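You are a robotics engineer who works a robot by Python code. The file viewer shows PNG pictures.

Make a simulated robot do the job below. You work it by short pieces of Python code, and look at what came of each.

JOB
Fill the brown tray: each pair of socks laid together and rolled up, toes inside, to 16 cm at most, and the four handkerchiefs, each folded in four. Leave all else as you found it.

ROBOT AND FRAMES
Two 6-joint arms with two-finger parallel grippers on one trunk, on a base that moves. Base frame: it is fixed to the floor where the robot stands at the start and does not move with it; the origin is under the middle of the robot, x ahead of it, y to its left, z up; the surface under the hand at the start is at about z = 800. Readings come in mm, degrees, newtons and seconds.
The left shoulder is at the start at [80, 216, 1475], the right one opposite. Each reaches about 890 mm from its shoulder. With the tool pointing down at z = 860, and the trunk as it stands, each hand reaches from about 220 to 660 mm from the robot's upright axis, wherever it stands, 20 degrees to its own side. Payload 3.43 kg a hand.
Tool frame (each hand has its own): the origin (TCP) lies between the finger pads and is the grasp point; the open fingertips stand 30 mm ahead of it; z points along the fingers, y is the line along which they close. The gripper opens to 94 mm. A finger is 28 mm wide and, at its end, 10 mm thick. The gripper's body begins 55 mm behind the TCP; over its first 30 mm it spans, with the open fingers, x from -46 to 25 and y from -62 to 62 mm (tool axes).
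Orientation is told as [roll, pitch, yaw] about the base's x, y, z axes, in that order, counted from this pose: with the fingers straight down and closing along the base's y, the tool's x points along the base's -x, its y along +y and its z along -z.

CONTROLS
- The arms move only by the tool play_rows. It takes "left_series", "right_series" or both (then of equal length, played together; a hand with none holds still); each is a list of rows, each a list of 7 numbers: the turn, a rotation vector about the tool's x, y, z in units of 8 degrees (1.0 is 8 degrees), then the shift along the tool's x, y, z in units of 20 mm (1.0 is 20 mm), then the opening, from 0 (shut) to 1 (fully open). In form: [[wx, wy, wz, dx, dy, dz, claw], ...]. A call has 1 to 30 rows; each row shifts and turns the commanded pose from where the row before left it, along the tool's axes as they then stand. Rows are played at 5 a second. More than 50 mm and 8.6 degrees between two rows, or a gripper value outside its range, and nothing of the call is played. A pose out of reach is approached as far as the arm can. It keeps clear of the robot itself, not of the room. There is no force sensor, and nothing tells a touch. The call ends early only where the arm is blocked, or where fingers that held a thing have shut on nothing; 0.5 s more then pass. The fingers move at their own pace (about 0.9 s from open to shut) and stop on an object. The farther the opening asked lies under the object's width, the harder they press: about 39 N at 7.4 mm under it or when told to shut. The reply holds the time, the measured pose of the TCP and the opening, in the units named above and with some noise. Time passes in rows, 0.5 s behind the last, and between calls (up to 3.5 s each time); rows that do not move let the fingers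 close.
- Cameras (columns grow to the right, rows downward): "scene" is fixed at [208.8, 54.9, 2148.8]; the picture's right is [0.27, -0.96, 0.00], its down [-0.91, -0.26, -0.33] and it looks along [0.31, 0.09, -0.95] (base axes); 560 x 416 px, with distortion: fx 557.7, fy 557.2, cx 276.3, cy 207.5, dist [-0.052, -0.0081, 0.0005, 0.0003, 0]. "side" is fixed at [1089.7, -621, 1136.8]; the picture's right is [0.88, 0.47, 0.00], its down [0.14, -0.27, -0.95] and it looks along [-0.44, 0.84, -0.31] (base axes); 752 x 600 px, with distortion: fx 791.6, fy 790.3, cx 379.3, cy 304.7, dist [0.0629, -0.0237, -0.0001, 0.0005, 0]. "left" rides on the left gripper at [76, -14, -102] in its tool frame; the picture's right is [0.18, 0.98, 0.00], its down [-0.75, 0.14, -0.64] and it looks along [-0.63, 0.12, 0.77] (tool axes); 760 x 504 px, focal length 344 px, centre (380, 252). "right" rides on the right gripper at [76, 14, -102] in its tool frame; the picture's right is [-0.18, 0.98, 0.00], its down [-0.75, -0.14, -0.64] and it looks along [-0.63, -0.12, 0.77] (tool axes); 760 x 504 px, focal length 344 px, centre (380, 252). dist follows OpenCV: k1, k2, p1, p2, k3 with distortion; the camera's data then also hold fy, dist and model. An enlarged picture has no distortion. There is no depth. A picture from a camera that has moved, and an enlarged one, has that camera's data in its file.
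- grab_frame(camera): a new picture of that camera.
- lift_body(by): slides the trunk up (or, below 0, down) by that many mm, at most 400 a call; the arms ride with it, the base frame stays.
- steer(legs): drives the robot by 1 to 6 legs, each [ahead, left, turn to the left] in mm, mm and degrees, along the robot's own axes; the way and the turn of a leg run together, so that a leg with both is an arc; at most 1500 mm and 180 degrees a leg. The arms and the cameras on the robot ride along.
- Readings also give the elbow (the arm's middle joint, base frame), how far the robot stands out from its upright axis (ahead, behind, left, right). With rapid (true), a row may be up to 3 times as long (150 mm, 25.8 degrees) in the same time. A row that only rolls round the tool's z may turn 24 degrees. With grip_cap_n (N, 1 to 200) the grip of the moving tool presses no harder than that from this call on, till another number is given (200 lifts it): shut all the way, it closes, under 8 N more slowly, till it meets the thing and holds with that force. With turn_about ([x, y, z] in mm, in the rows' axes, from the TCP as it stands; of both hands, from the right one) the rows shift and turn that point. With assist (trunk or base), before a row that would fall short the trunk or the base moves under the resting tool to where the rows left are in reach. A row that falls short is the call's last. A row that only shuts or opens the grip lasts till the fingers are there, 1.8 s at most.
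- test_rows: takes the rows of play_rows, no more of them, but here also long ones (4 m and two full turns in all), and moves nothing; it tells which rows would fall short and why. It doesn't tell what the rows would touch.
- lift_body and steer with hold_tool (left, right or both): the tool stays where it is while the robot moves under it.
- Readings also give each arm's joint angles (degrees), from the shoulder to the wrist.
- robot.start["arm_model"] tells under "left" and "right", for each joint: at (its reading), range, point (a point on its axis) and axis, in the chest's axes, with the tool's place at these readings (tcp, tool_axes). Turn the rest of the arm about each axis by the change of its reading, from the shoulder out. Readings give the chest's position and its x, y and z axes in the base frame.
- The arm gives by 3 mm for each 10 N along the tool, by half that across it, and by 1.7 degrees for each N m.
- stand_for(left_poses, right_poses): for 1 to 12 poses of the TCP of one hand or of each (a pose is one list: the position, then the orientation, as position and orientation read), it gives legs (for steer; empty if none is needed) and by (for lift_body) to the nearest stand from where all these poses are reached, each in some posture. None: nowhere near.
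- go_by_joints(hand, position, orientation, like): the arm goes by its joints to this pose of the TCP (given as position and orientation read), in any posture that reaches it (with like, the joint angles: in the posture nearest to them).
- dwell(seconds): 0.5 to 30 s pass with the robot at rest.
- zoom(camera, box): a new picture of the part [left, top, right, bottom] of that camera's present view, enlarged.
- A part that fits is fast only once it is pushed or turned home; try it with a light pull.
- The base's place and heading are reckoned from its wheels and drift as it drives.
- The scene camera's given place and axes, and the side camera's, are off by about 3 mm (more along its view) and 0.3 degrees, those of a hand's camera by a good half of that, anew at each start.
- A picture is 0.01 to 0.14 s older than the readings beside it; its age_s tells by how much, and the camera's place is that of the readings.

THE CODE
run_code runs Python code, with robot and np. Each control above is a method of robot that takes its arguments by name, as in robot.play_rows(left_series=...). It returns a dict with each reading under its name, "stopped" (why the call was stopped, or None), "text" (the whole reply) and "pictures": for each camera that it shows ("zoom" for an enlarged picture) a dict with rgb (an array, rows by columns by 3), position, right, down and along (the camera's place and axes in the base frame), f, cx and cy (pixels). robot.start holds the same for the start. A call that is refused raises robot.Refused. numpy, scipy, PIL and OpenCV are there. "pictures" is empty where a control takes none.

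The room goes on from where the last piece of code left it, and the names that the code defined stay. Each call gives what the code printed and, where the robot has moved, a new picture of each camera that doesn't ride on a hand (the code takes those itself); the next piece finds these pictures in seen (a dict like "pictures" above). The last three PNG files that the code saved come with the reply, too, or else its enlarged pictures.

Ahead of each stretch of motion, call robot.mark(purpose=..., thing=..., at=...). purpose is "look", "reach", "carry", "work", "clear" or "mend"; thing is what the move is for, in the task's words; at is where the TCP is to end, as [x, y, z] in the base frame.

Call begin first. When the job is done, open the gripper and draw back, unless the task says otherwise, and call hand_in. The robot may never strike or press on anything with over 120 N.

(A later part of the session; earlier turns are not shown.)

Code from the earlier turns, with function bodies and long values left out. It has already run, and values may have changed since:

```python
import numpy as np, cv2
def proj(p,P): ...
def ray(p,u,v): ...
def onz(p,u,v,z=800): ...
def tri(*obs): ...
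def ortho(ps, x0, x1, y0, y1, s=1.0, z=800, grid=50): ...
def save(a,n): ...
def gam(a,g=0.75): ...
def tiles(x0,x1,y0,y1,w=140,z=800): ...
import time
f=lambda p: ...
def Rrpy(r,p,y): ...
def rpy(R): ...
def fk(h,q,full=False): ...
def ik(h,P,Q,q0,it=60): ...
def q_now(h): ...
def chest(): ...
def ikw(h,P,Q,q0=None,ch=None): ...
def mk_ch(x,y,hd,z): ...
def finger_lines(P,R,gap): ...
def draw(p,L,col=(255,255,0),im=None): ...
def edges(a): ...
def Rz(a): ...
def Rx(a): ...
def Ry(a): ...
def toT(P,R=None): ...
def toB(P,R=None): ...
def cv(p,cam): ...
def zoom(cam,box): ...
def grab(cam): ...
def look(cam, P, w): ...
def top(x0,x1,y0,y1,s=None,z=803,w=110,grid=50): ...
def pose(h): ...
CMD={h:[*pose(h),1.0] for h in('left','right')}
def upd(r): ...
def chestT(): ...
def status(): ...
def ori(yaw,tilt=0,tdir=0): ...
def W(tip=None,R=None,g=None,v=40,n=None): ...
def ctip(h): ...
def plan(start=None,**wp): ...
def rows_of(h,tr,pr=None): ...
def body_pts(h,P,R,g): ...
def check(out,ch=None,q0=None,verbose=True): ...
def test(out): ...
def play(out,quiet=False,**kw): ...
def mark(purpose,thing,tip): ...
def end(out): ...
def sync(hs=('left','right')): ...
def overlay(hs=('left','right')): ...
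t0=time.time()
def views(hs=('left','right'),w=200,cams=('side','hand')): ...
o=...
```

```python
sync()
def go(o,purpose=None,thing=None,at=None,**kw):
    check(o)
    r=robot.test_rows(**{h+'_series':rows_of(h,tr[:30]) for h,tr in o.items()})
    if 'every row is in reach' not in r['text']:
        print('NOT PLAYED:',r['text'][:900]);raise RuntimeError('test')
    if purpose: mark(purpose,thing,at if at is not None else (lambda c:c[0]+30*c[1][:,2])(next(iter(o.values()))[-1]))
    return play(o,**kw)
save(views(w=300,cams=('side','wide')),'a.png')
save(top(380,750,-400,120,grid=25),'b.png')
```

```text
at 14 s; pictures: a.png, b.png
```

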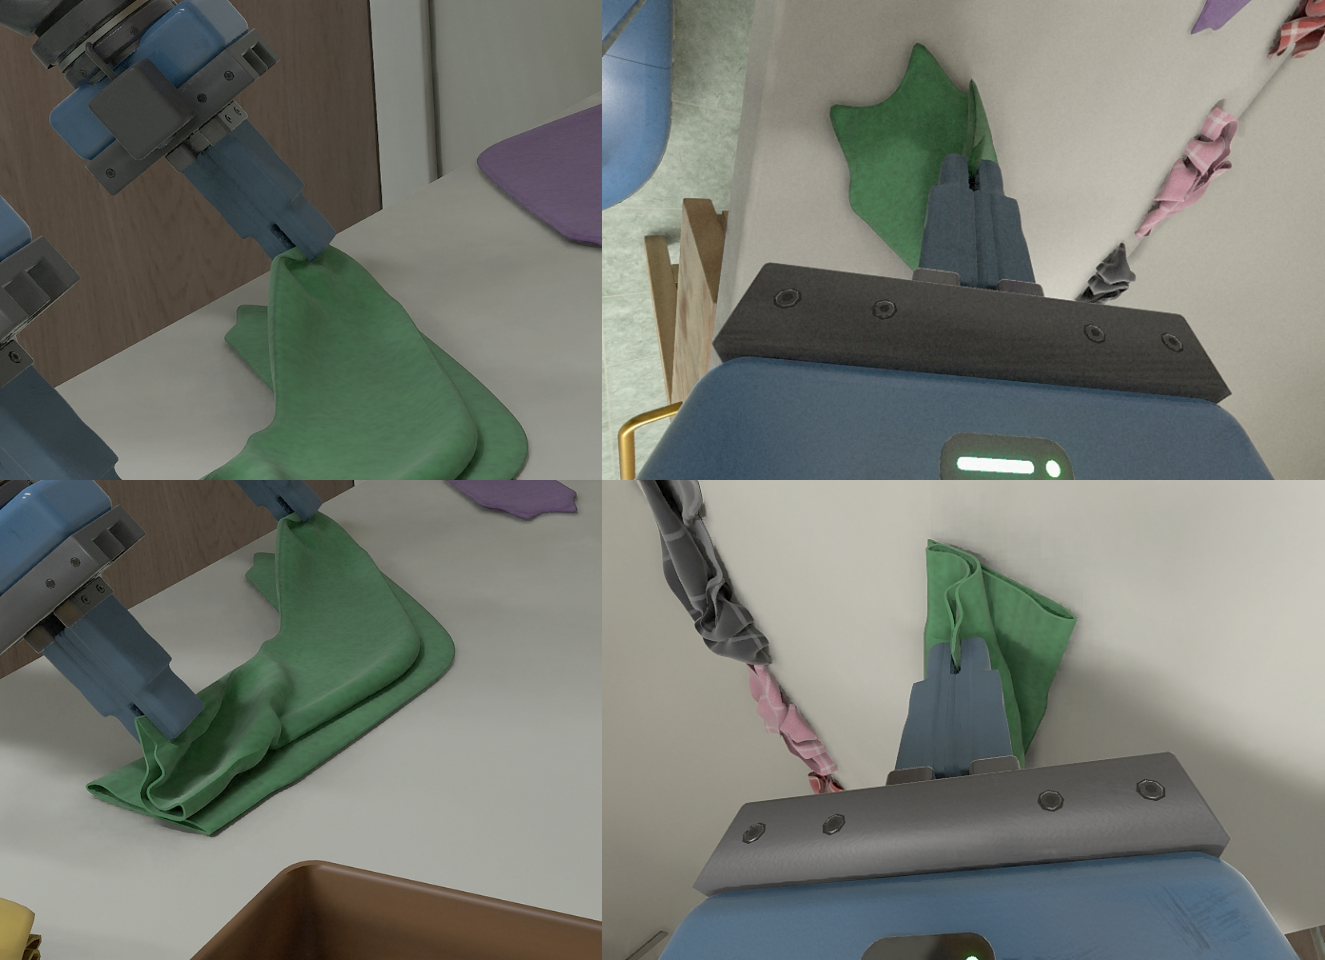

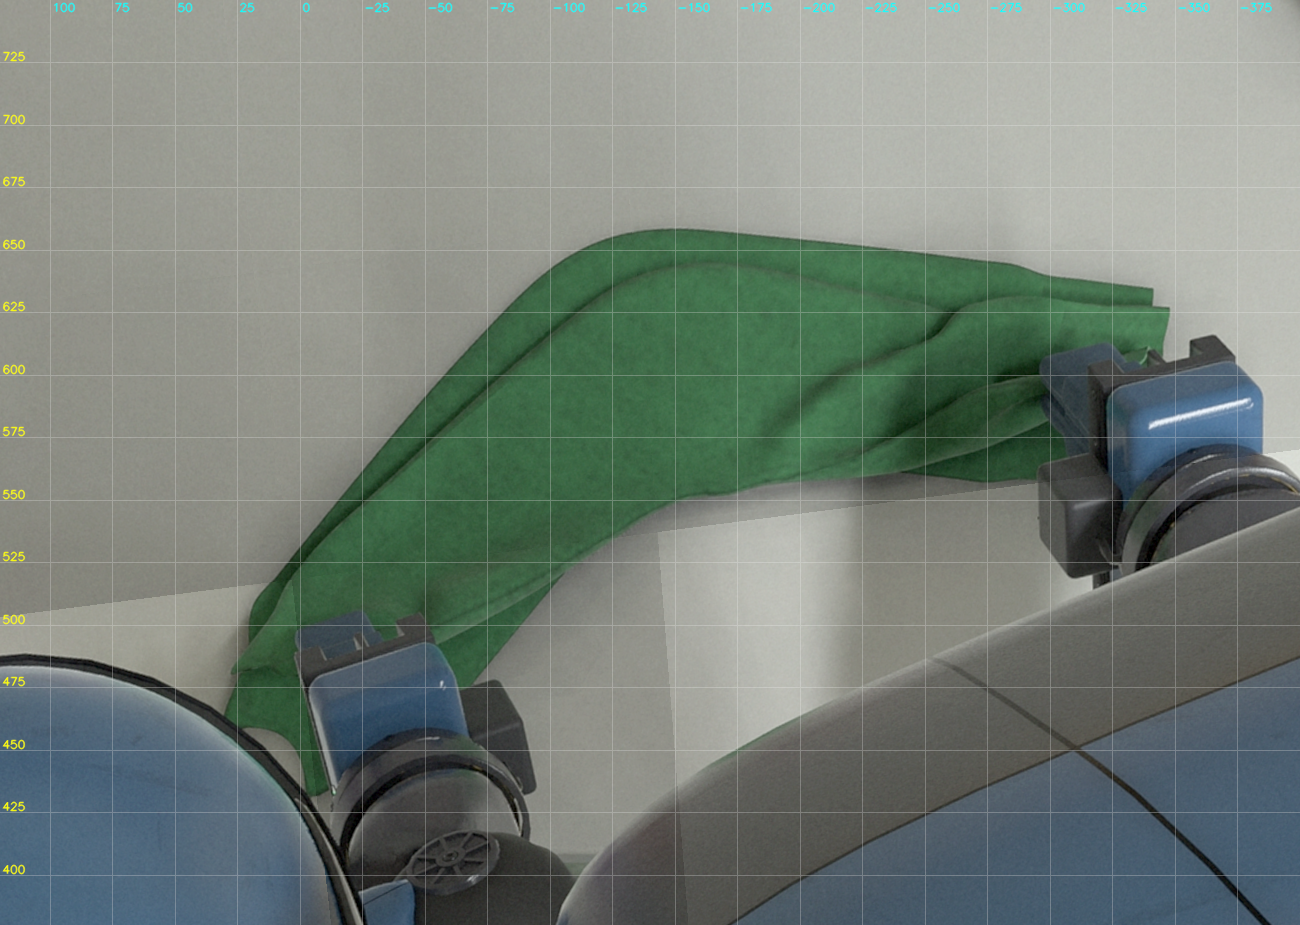

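```python
o=plan(left=[W((468,-12,814),ori(-70,24,20),v=15),W(g=26,n=3),W((450,-18,865),ori(-70,16,20),g=30,v=25)],
 right=[W((577,-305,815),ori(104,40,14),v=15),W(g=22,n=3),W((545,-312,870),ori(104,30,14),g=30,v=25)])
go(o,'work','green sock',(468,-12,814))
save(views(w=300,cams=('side','wide')),'a.png')
save(top(380,750,-400,120,grid=25),'b.png')
```

```text
left 8 rows; ikerr 0.0 [] qmin [-58. -35. 124. -31. -95. -27.] qmax [-45. -34. 135. -14. -82. -11.] maxdq 7.0 {'table': 116, 'fing': 5, 'wall': 312, 'back': 601, 'shelf': 355}
right 8 rows; ikerr 0.0 [] qmin [-11. -34. 118.   2. -69. -96.] qmax [-10. -32. 132.   4. -45. -94.] maxdq 10.0 {'table': 40, 'fing': 2, 'wall': 853, 'back': 513, 'shelf': 333}
 hands apart 186
left tip [450.1 -18.3 864.9] rpy [ 15.9  -0.1 -69.9] gap 30.0 err [ 0.1 -0.3 -0. ] 0.2 q [-44.6 -33.9 135.6 -14.3 -94.5 -27.1]
right tip [ 545.  -311.3  869.9] rpy [-30.4  -0.  103.8] gap 30.4 err [-0.2  0.7 -0.2] 0.4 q [-11.  -33.9 132.3   1.6 -68.  -93.2]
chest [ 204.6 -151.7 1384.6] t 16.6 stopped None out [370.0, 380.0, 410.0, 380.0]
at 17 s; pictures: scene, side, a.png, b.png
```

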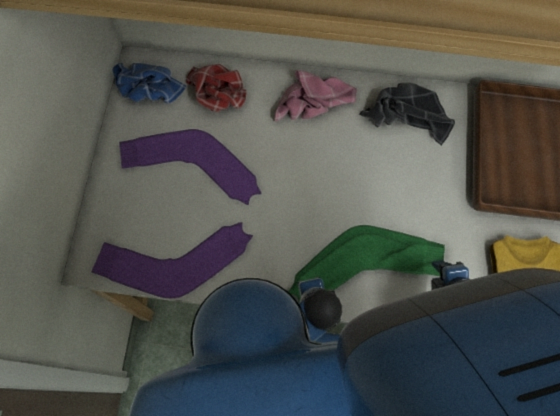

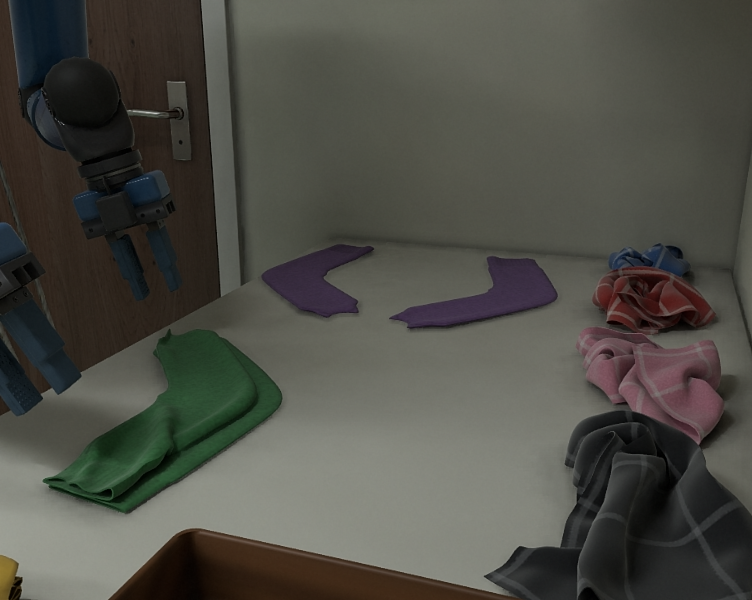

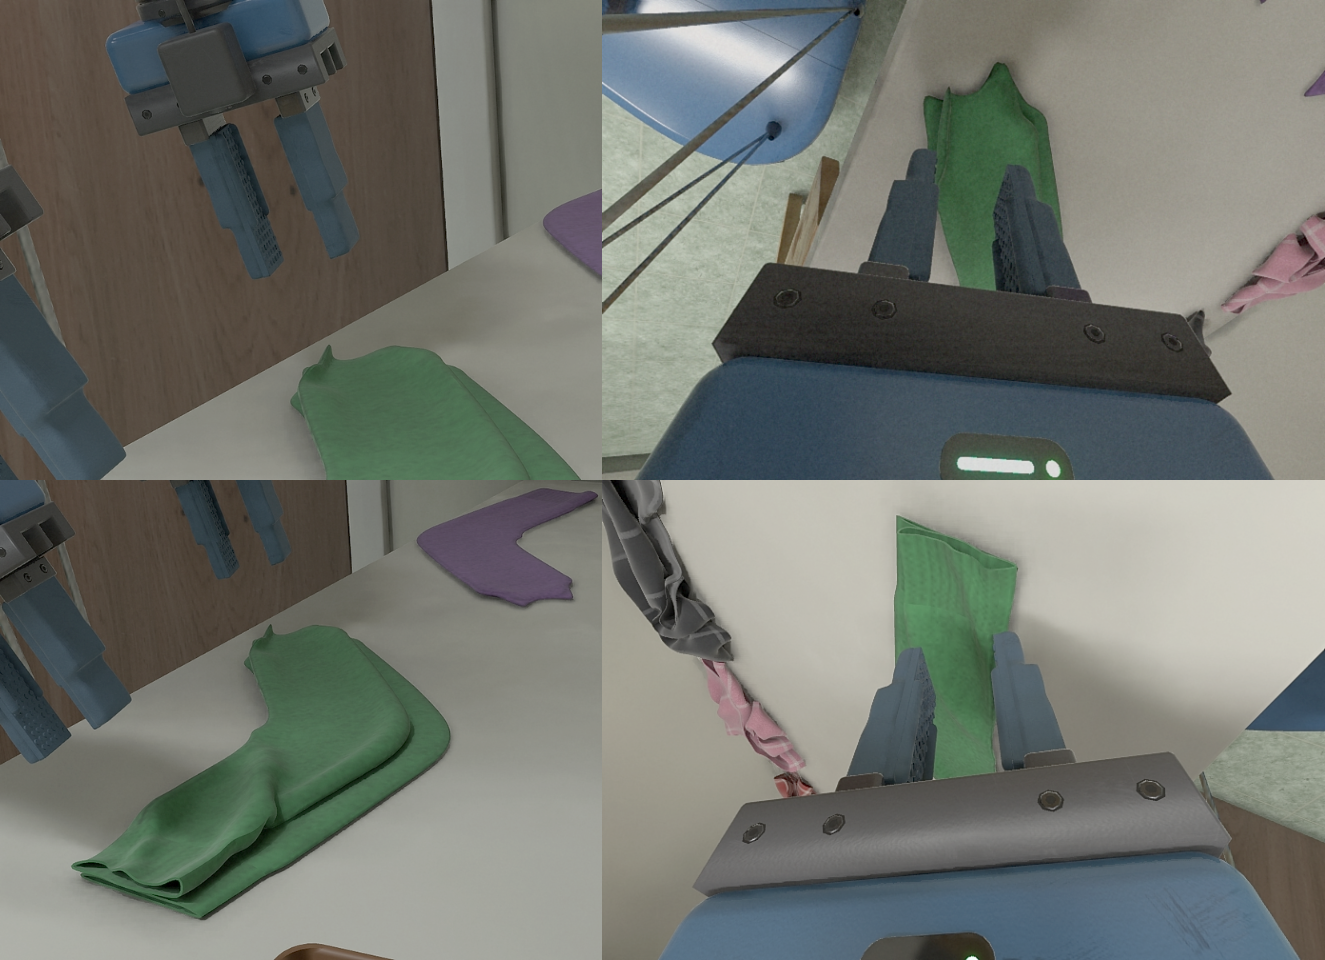

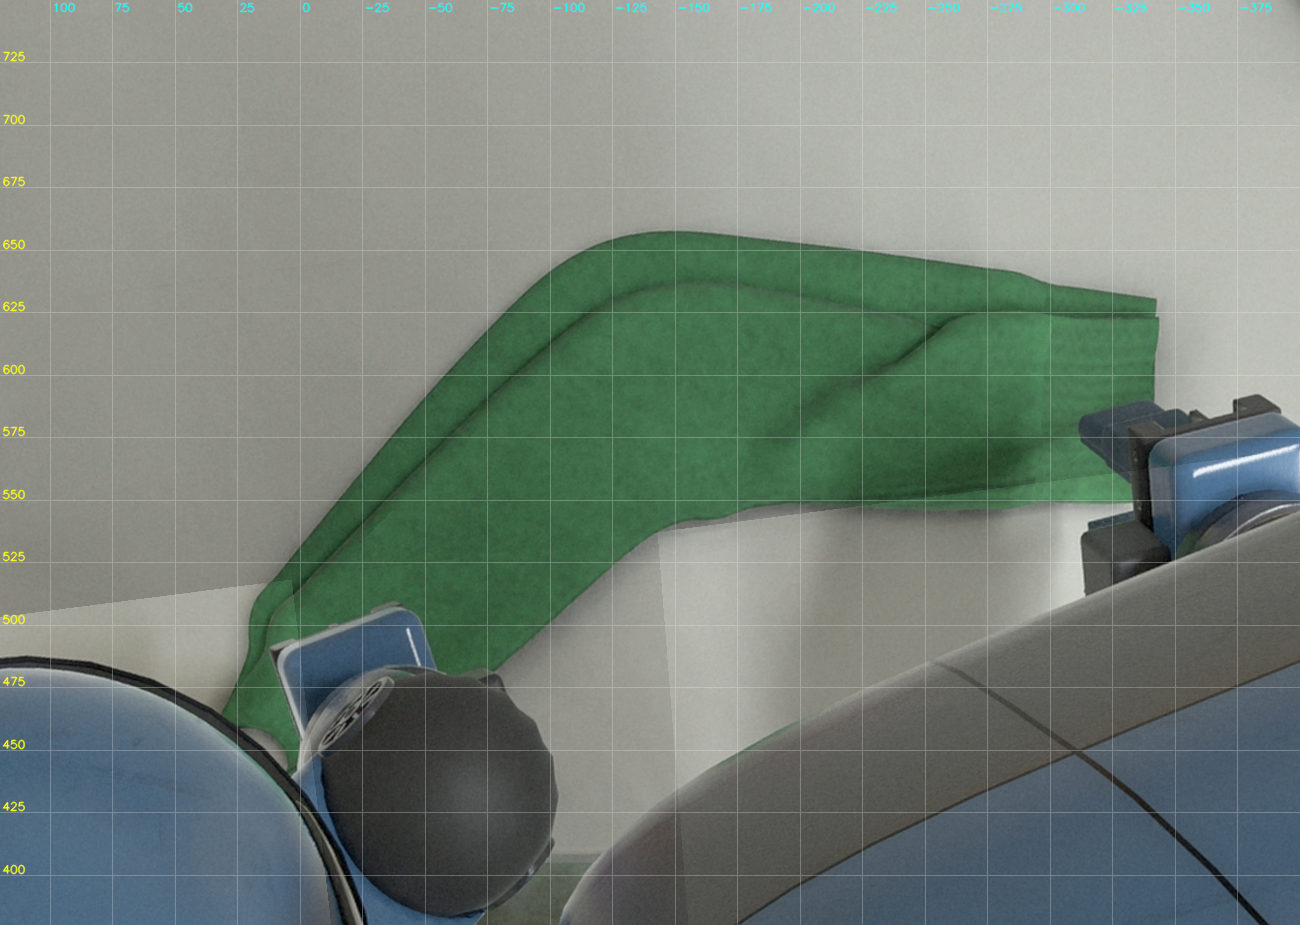

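```python
p=zoom('left',[270,30,520,200])
a=gam(ortho([grab('left'),p],400,600,-130,70,4,z=805,grid=20),.65)
save(a,'a.png')
```

```text
at 17 s; pictures: a.png
```

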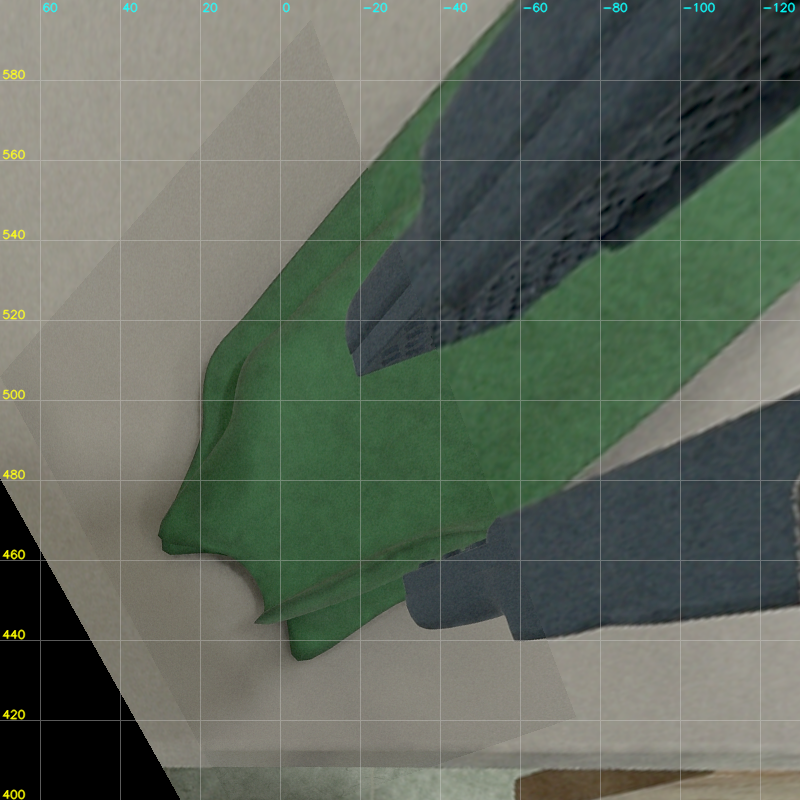

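```python
a1=-41.5;s1=np.array([np.cos(np.radians(a1)),np.sin(np.radians(a1)),0]);N0=np.array([458,8,0.])
def at(N,s,d,z): return N+s*d+np.array([0,0,z])
o=plan(left=[W((500,120,890),ori(-75,16,10),42),W((560,230,900),ori(-80,16,0)),W(),W(n=1)],
 right=[W((510,-160,875),ori(78,16,-10),46),W(at(N0,s1,10,850),ori(48.5,4,a1)),W(at(N0,s1,9,801.5),v=20),W(g=0,n=1)])
o1={h:tr[:-1] for h,tr in o.items()}
o=plan(left=[W((500,120,890),ori(-75,16,10),42),W((560,230,900),ori(-80,16,0)),W()],
 right=[W((510,-160,875),ori(78,16,-10),46),W(at(N0,s1,10,850),ori(48.5,4,a1)),W(at(N0,s1,9,801.5),v=18)])
go(o,'reach','green socks',at(N0,s1,9,801.5))
save(views(['right']),'a.png')
```

```text
left 12 rows; ikerr 0.0 [] qmin [ -29.  -37.  127.  -12. -103. -115.] qmax [ 38. -11. 140.  10. -88. -43.] maxdq 17.0 {'table': 144, 'fing': 65, 'wall': 261, 'back': 505, 'shelf': 250}
right 12 rows; ikerr 0.0 [] qmin [ -66.  -30.   88.  -15. -109.  -71.] qmax [-27.  10. 132.  -4. -76.  17.] maxdq 17.0 {'table': 81, 'fing': 0, 'wall': 508, 'back': 545, 'shelf': 303}
 hands apart 34
NOT PLAYED: left hand would fall short: row 5, 6, 7, 8, 9 (row 5: the arm would meet the robot's body; short by 25.0 mm and 1.0 degrees; another posture of the arm reaches the last pose; with assist the robot looks for a place from which the rows are in reach)
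right hand would fall short: row 6, 7, 8, 9 (row 6: the arm would meet the robot's body; short by 17.0 mm and 2.0 degrees; no clear posture reaches the last pose from here; it does with the base -71.0 mm ahead and 71.0 to the left; it does with the tool turned by [-6.0, 29.0, -1.0] degrees about the base axes; with assist the robot looks for a place from which the rows are in reach)
Traceback (most recent call last):
  File "code16", line 9, in <module>
    go(o,'reach','green socks',at(N0,s1,9,801.5))
    ~~^^^^^^^^^^^^^^^^^^^^^^^^^^^^^^^^^^^^^^^^^^^
  File "code13", line 7, in go
    print('NOT PLAYED:',r['text'][:900]);raise RuntimeError('test')
                                         ^^^^^^^^^^^^^^^^^^^^^^^^^^
RuntimeError: test
at 17 s; pictures: scene, side
```

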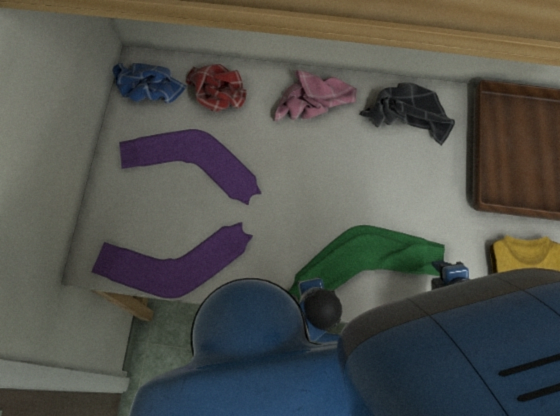

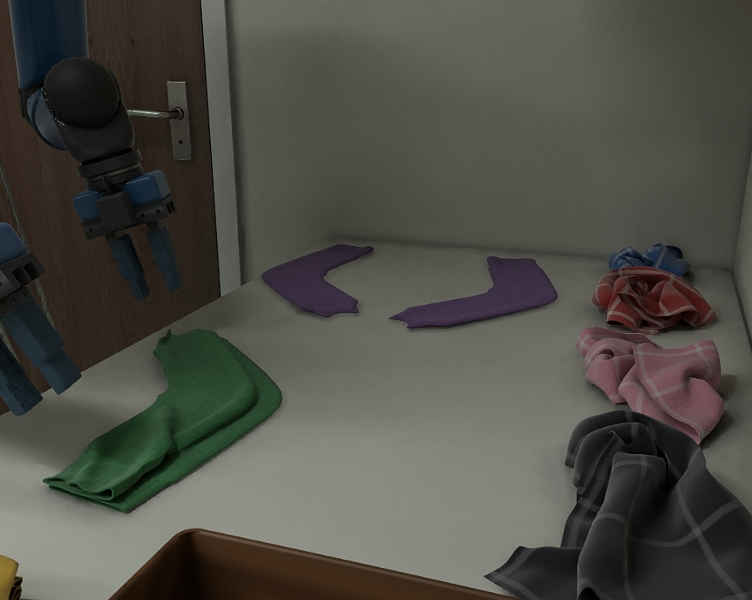

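```python
def test_at(o,dx=0,dy=0,dz=0,step=1):
    d=np.array([dx,dy,dz],float)
    r=robot.test_rows(**{h+'_series':rows_of(h,[[c[0]-d,c[1],c[2]] for c in tr[::-1][::step][::-1][:30]]) for h,tr in o.items()});return r['text'][:330]
for dx,dy in((-60,0),(-90,0),(-90,50),(-120,0)):
    S={h:[CMD[h][0]+[dx,dy,0],CMD[h][1],CMD[h][2]] for h in CMD}
    o=plan(start=S,left=[W((500,120,890),ori(-75,16,10),42),W((560,230,900),ori(-80,16,0)),W(),W(),W()],
 right=[W((490,-160,875),ori(78,16,-10),46),W(at(N0,s1,10,850),ori(48.5,4,a1)),W(at(N0,s1,9,801.5),v=18),W(at(N0,s1,60,860),ori(48.5,-12,a1)),W(at(N0,s1,120,825),ori(48.5,-35,a1))])
    print(dx,dy,test_at(o,dx,dy))
    check(o,mk_ch(204+dx,-152+dy,0,1385))
```

```text
-60 0 right hand would fall short: row 8, 9 (row 8: the arm would meet the robot's body; short by 32.0 mm and 6.0 degrees; another posture of the arm reaches the last pose; with assist the robot looks for a place from which the rows are in reach)
left 17 rows; ikerr 0.0 [] qmin [ -28.  -33.  119.  -11. -102. -109.] qmax [ 32.  -3. 136.   8. -91. -45.] maxdq 15.0 {'table': 148, 'fing': 64, 'wall': 261, 'back': 505, 'shelf': 250}
right 17 rows; ikerr 0.0 [] qmin [ -59.  -29.   70.  -14. -107.  -75.] qmax [-24.  19. 132.  33. -76.  10.] maxdq 14.0 {'table': 59, 'fing': 0, 'wall': 508, 'back': 403, 'shelf': 235}
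 hands apart 51
-90 0 every row is in reach
left 18 rows; ikerr 0.0 [] qmin [ -28.  -32.  115.  -11. -101. -106.] qmax [ 29.   1. 136.   8. -92. -44.] maxdq 14.0 {'table': 151, 'fing': 63, 'wall': 261, 'back': 505, 'shelf': 250}
right 18 rows; ikerr 0.0 [] qmin [ -56.  -28.   62.  -13. -105.  -78.] qmax [-21.  25. 131.  32. -76.   7.] maxdq 13.0 {'table': 59, 'fing': 0, 'wall': 508, 'back': 403, 'shelf': 236}
 hands apart 59
-90 50 every row is in reach
left 17 rows; ikerr 0.0 [] qmin [ -30.  -30.  118.  -12. -101.  -99.] qmax [ 21.  -3. 135.   6. -94. -43.] maxdq 12.0 {'table': 152, 'fing': 64, 'wall': 261, 'back': 505, 'shelf': 250}
right 17 rows; ikerr 0.0 [] qmin [ -52.  -28.   68.  -11. -109.  -79.] qmax [-19.  21. 131.  31. -76.   3.] maxdq 13.0 {'table': 59, 'fing': 0, 'wall': 508, 'back': 403, 'shelf': 236}
 hands apart 79
-120 0 every row is in reach
left 18 rows; ikerr 0.0 [] qmin [ -29.  -31.  110.  -12. -100. -104.] qmax [ 27.   5. 135.   7. -93. -44.] maxdq 13.0 {'table': 153, 'fing': 63, 'wall': 261, 'back': 505, 'shelf': 250}
right 18 rows; ikerr 0.0 [] qmin [ -53.  -28.   52.  -12. -104.  -81.] qmax [-19.  31. 130.  32. -75.   4.] maxdq 16.0 {'table': 59, 'fing': 0, 'wall': 508, 'back': 403, 'shelf': 236}
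 hands apart 64
at 17 s; pictures: scene, side
```

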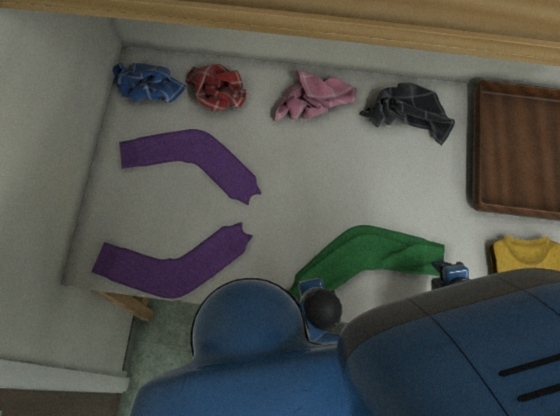

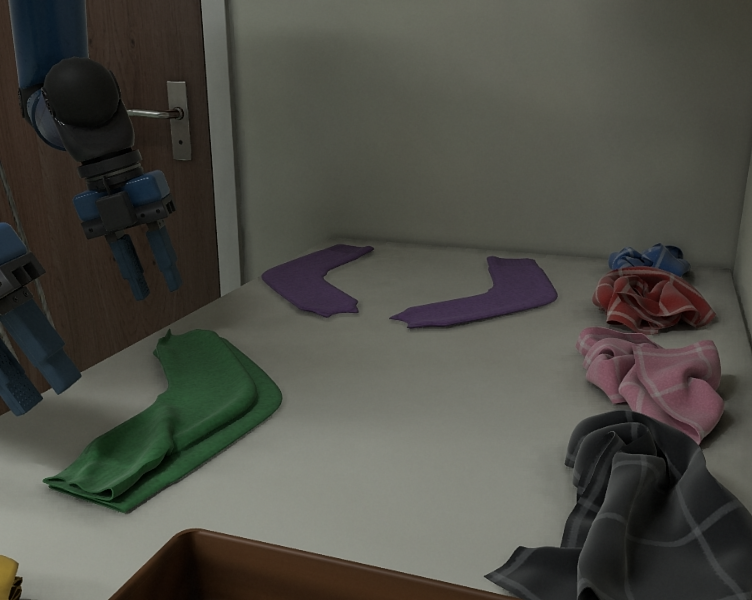

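```python
mark('reach','green socks',at(N0,s1,9,801.5))
r=robot.steer(legs=[[-95,0,0]],hold_tool='both');upd(r);sync();status()
o=plan(left=[W((500,120,890),ori(-75,16,10),42),W((560,230,900),ori(-80,16,0)),W()],
 right=[W((510,-160,875),ori(78,16,-10),46),W(at(N0,s1,10,850),ori(48.5,4,a1)),W(at(N0,s1,9,801.5),v=18)])
go(o)
save(views(['right']),'a.png')
save(overlay(['right']),'b.png')
```

```text
left tip [450.2 -19.3 864.9] rpy [ 15.9  -0.2 -70.1] gap 30.0 err [0. 0. 0.] 0.0 q [-27.4 -19.9 127.3 -11.6 -96.3 -44.7]
right tip [ 543.6 -313.1  869.9] rpy [-30.5  -0.  103.6] gap 30.4 err [0. 0. 0.] 0.0 q [ -6.5 -17.6 122.2   3.9 -74.4 -97.6]
chest [ 108.3 -150.8 1384.6] t 19.1 stopped None out [460.0, 390.0, 380.0, 380.0]
left 12 rows; ikerr 0.0 [] qmin [ -17.  -21.  114.   -9. -101. -106.] qmax [ 29.   1. 130.   8. -95. -56.] maxdq 11.0 {'table': 144, 'fing': 65, 'wall': 261, 'back': 505, 'shelf': 250}
right 12 rows; ikerr 0.0 [] qmin [ -55.  -15.   77.  -12. -105.  -81.] qmax [-17.  18. 122.  -4. -80.   6.] maxdq 14.0 {'table': 81, 'fing': 0, 'wall': 508, 'back': 546, 'shelf': 303}
 hands apart 60
left tip [560.2 230.1 900.3] rpy [ 15.8  -2.6 -80.2] gap 41.2 err [0.2 0.  0.3] 0.2 q [  28.9    1.2  114.2    7.6 -101.1 -105.9]
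right tip [465.2   2.1 803.1] rpy [-4.   0.1 48.5] gap 45.2 err [0.5 0.1 1.6] 0.1 q [-55.4  17.6  76.7  -4.  -94.9   6.2]
chest [ 108.7 -151.2 1384.7] t 21.9 stopped None out [480.0, 390.0, 480.0, 380.0]
at 22 s; pictures: scene, side, a.png, b.png
```

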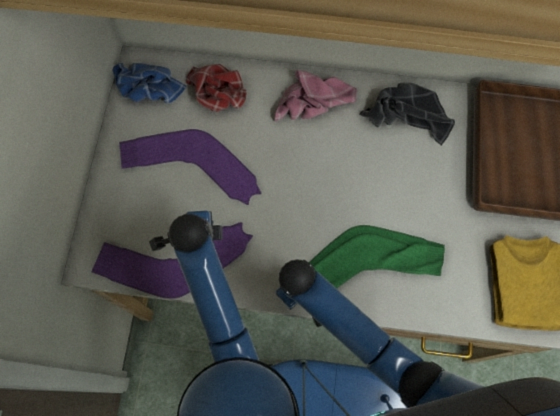

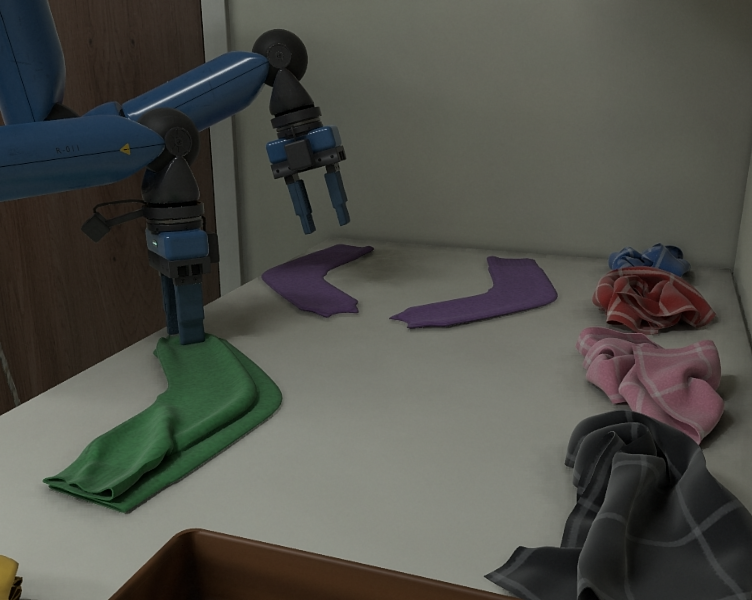

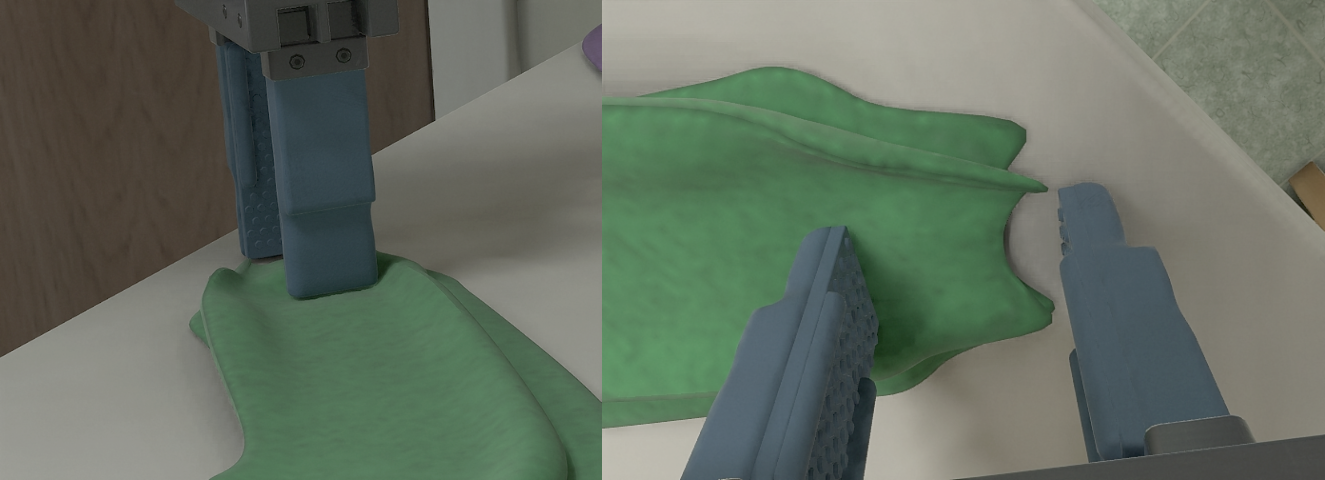

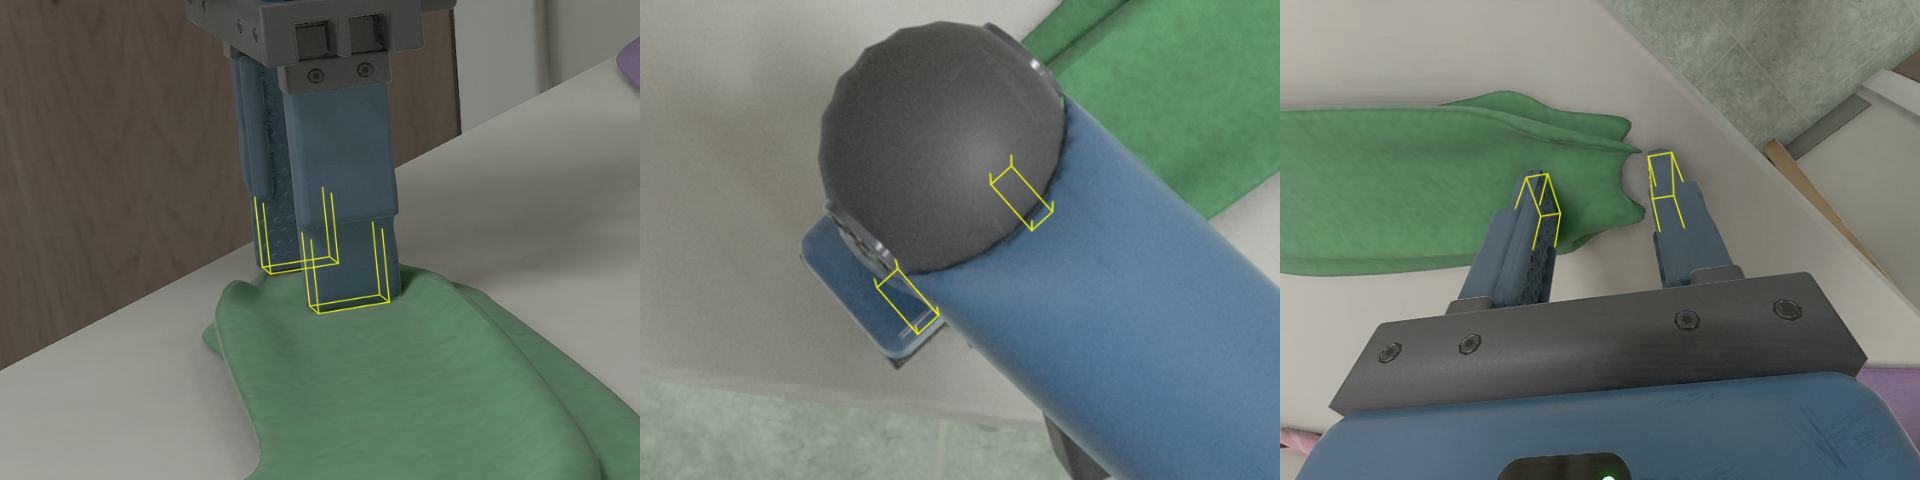

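```python
mark('work','green socks',at(N0,s1,90,822))
o=plan(right=[W(g=0,n=1)]);go(o)
save(views(['right']),'a.png')
o=plan(right=[W(at(N0,s1,20,828),ori(48.5,-4,a1),v=18),W(at(N0,s1,48,848),ori(48.5,-18,a1),v=18)]);go(o)
save(views(['right'],cams=('side','wide')),'b.png')
```

```text
right 1 rows; ikerr 0.0 [] qmin [-55.  18.  77.  -4. -94.   6.] qmax [-55.  18.  77.  -4. -94.   6.] maxdq 0.0 {'table': 81, 'fing': 0, 'wall': 508, 'back': 570, 'shelf': 345}
left tip [560.3 230.3 900. ] rpy [ 15.7  -2.7 -80.2] gap 41.2 err [ 0.4  0.2 -0. ] 0.2 q [  28.9    1.2  114.2    7.6 -101.1 -105.9]
right tip [465.3   2.6 803.6] rpy [-4.   0.  48.3] gap 5.3 err [0.6 0.6 2.1] 0.2 q [-55.5  17.5  76.9  -4.  -94.9   6.4]
chest [ 108.9 -151.  1384.6] t 23.2 stopped None out [480.0, 390.0, 480.0, 380.0]
right 4 rows; ikerr 0.0 [] qmin [ -53.   17.   80.    0. -103.   -6.] qmax [-40.  18.  83.  18. -97.   4.] maxdq 7.0 {'table': 101, 'fing': 17, 'wall': 518, 'back': 503, 'shelf': 258}
left tip [560.4 230.6 900. ] rpy [ 15.7  -2.7 -80.2] gap 41.2 err [ 0.4  0.5 -0. ] 0.2 q [  28.9    1.2  114.2    7.6 -101.2 -105.9]
right tip [494.1 -23.8 848.7] rpy [18.   0.  48.5] gap 5.0 err [ 0.2 -0.   0.7] 0.0 q [ -39.6   17.9   82.5   18.2 -102.7   -5.5]
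chest [ 109.  -150.5 1384.6] t 24.6 stopped None out [500.0, 390.0, 480.0, 380.0]
at 25 s; pictures: scene, side, a.png, b.png
```

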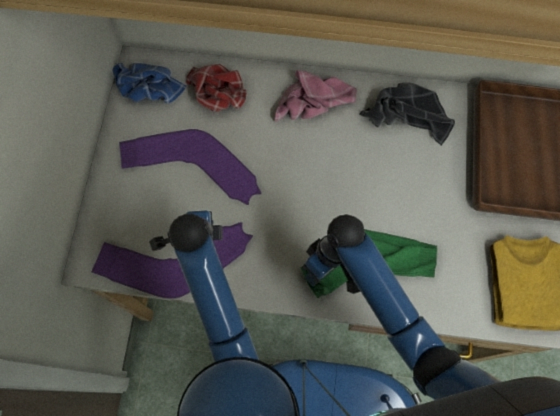

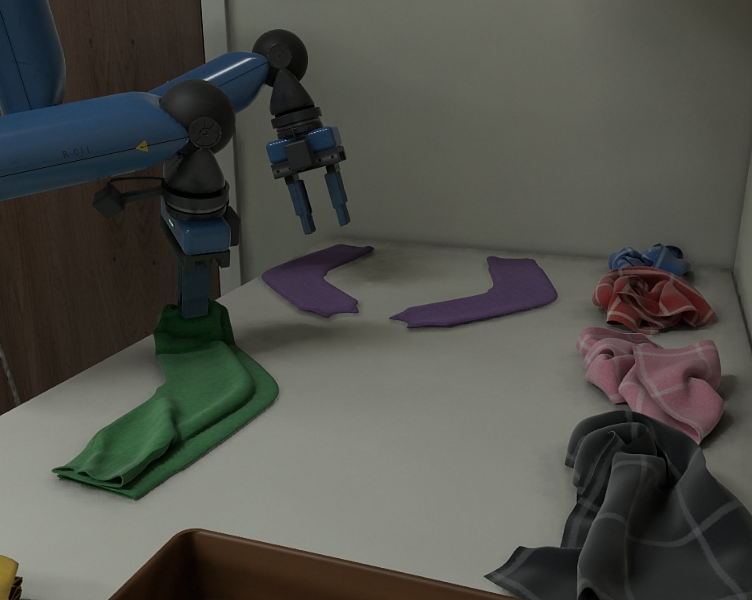

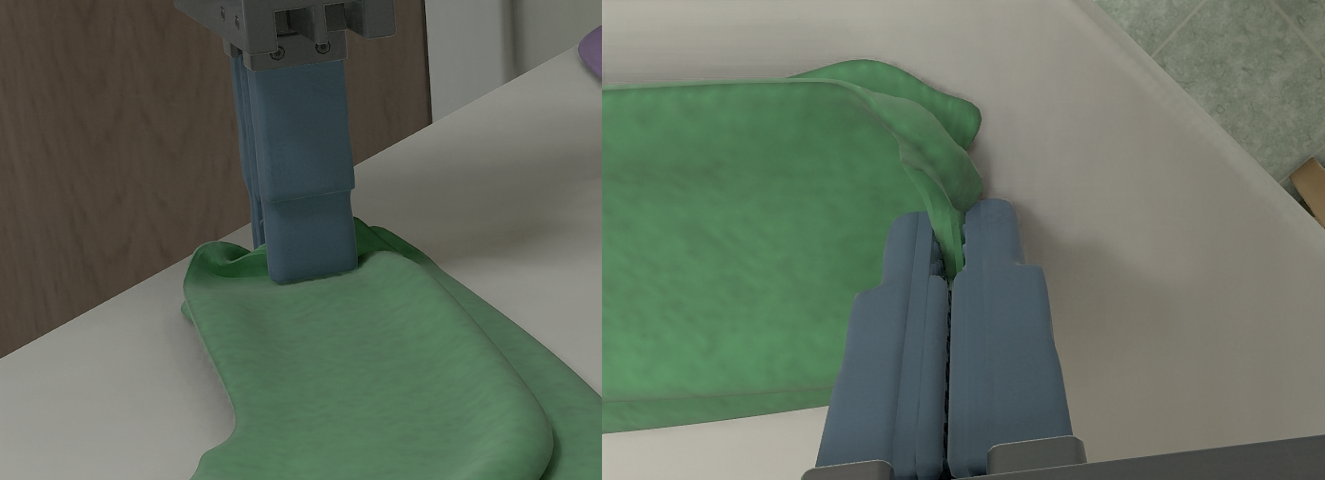

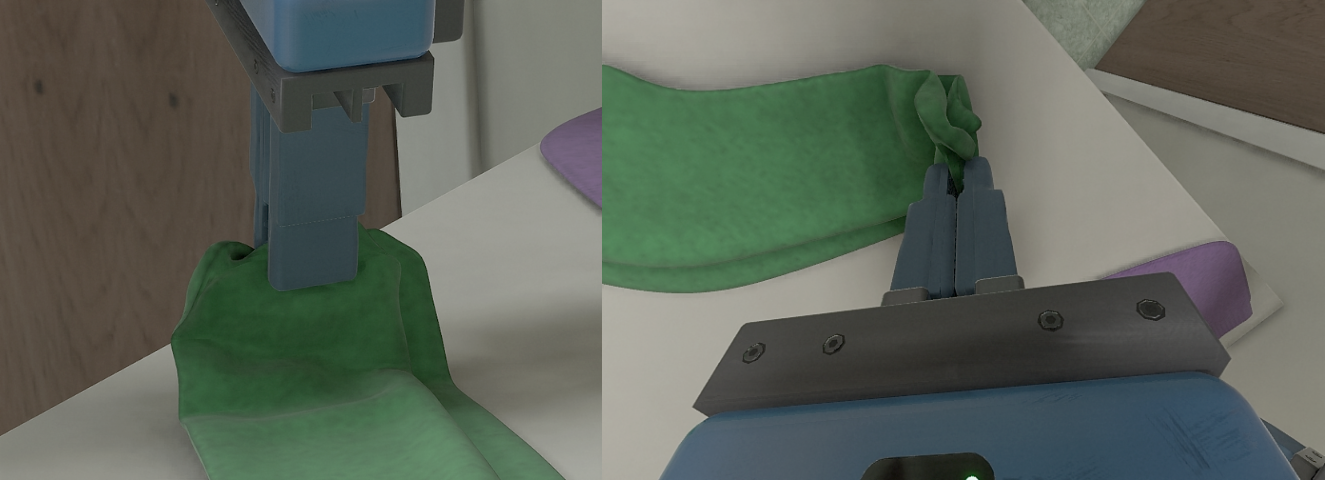

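```python
o=plan(right=[W(at(N0,s1,78,848),ori(48.5,-32,a1),v=18),W(at(N0,s1,98,822),ori(48.5,-42,a1),v=14),W(g=20,n=3),W(at(N0,s1,122,858),ori(48.5,-34,a1),g=30,v=22),W(at(N0,s1,95,880),ori(48.5,-15,a1),g=56,v=25)]);go(o)
def topall(x0,x1,y0,y1,hs,z=806,s=None,grid=20):
    s=s or min(3.2,700/(y1-y0))
    ims=[top(x0,x1,y0,y1,s,z,grid=grid)]+[gam(ortho(grab(h),x0,x1,y0,y1,s,z,grid),.7) for h in hs]
    return np.hstack(ims)
save(views(['right'],w=300,cams=('side','wide')),'a.png')
save(topall(420,700,-200,60,['right']),'b.png')
```

```text
right 12 rows; ikerr 0.0 [] qmin [ -35.   20.   55.   15. -109.  -24.] qmax [ -24.   27.   86.   38. -100.   -9.] maxdq 8.0 {'table': 43, 'fing': 9, 'wall': 581, 'back': 402, 'shelf': 212}
left tip [560.7 230.3 899.9] rpy [ 15.7  -2.7 -80.2] gap 41.2 err [ 0.8  0.3 -0.1] 0.2 q [  28.9    1.2  114.2    7.6 -101.2 -105.9]
right tip [529.7 -55.2 879.8] rpy [15.1  0.  48.6] gap 55.4 err [ 0.6 -0.2 -0.2] 0.1 q [ -35.4   19.8   86.    15.5 -108.7   -9. ]
chest [ 109.6 -151.  1384.6] t 32.6 stopped None out [530.0, 390.0, 480.0, 380.0]
at 33 s; pictures: scene, side, a.png, b.png
```

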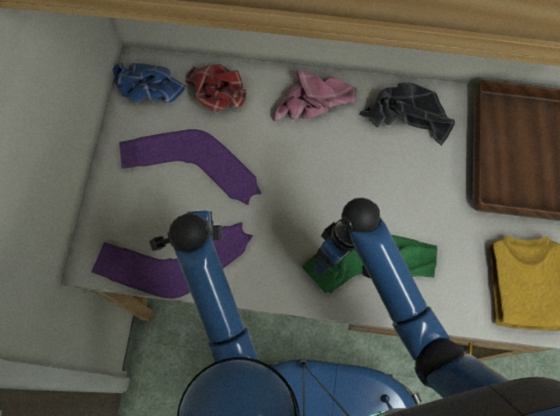

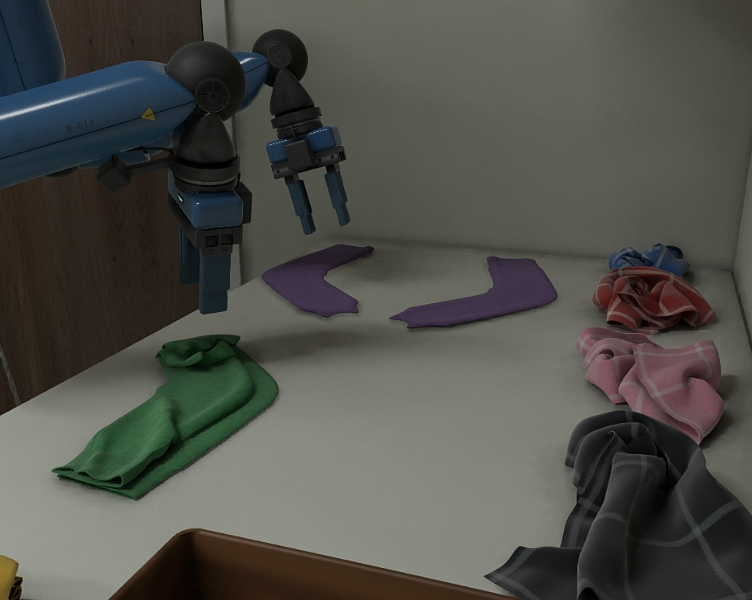

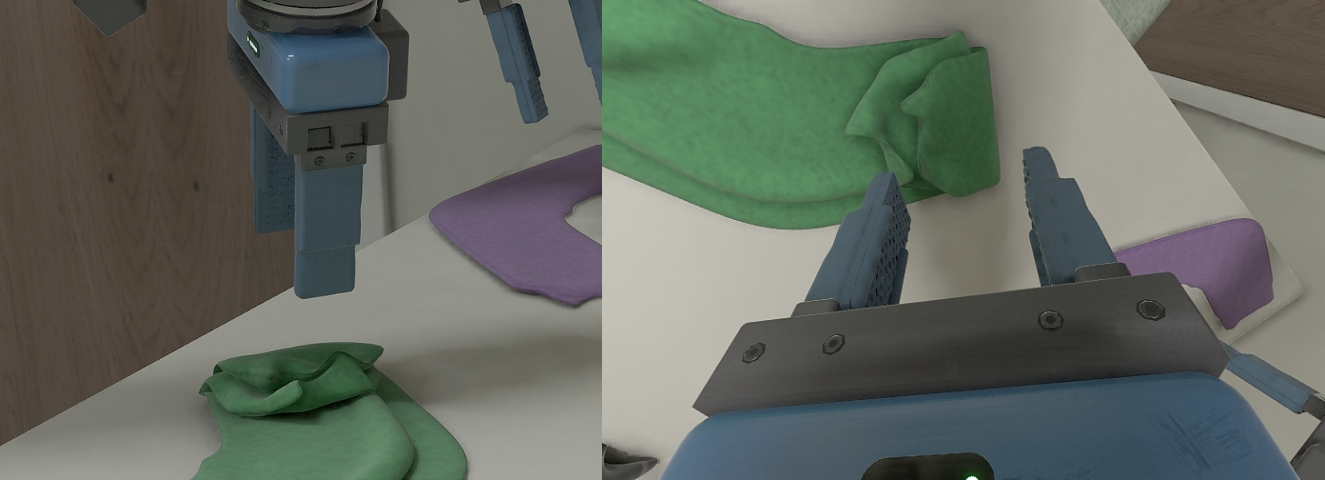

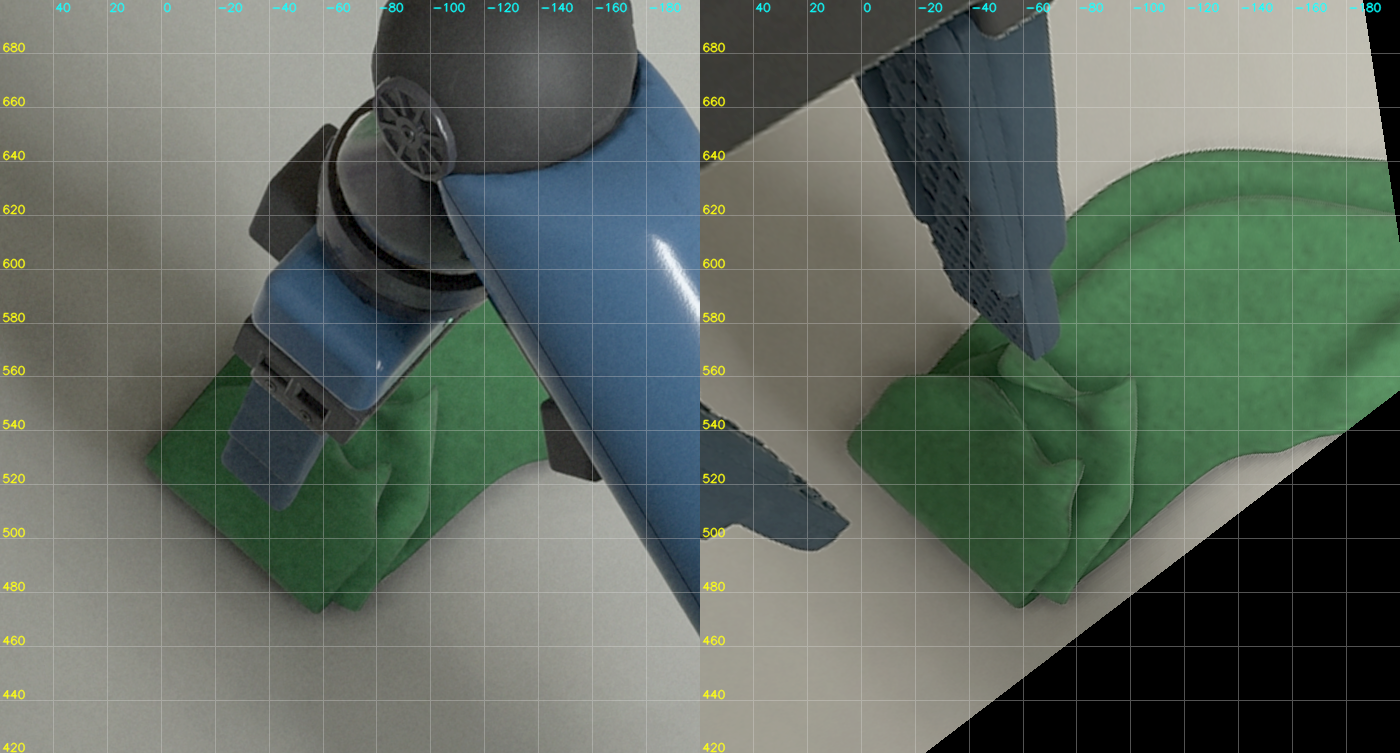

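```python
N1=np.array([501,-27,0.])
def pinch(h,N,s,front,gap,z,gend,zend=None):
    # close while the front finger stays where it is
    return [W(at(N,s,front-gend/2,zend or z),g=gend,n=max(2,(gap-gend)/12))]
o=plan(right=[W(at(N1,s1,16,845),ori(48.5,2,a1),g=52,v=25),W(at(N1,s1,11,806),ori(48.5,8,a1),v=18)]);go(o,'work','green socks',at(N1,s1,92,835))
save(views(['right']),'a.png')
o=plan(right=[W(at(N1,s1,28,806),g=18,n=3),W(g=0,n=1)]);go(o)
save(views(['right']),'b.png')
```

```text
right 5 rows; ikerr 0.0 [] qmin [ -50.   17.   77.   -8. -106.   -6.] qmax [-40.  18.  86.   8. -95.   1.] maxdq 7.0 {'table': 81, 'fing': 0, 'wall': 539, 'back': 497, 'shelf': 238}
left tip [560.5 230.5 899.9] rpy [ 15.7  -2.7 -80.2] gap 41.2 err [ 0.5  0.5 -0.1] 0.2 q [  28.9    1.2  114.2    7.6 -101.2 -105.9]
right tip [510.  -34.6 806.2] rpy [-8.1  0.1 48.5] gap 52.5 err [ 0.8 -0.2  0.2] 0.1 q [-50.4  17.3  77.4  -8.1 -95.    0.7]
chest [ 109.2 -150.5 1384.6] t 34.2 stopped None out [480.0, 390.0, 480.0, 380.0]
right 4 rows; ikerr 0.0 [] qmin [-49.  17.  77.  -8. -95.  -1.] qmax [-48.  17.  77.  -8. -95.  -0.] maxdq 1.0 {'table': 81, 'fing': 1, 'wall': 545, 'back': 518, 'shelf': 314}
left tip [560.4 230.3 900. ] rpy [ 15.7  -2.7 -80.2] gap 41.2 err [ 0.5  0.2 -0. ] 0.2 q [  28.9    1.2  114.2    7.6 -101.2 -105.9]
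right tip [523.2 -45.7 807.3] rpy [-8.   0.3 48.4] gap 6.6 err [ 1.3 -0.1  1.3] 0.3 q [-48.2  17.6  77.2  -8.  -95.   -1.4]
chest [ 109.1 -150.9 1384.6] t 35.9 stopped None out [480.0, 390.0, 480.0, 380.0]
at 36 s; pictures: scene, side, a.png, b.png
```

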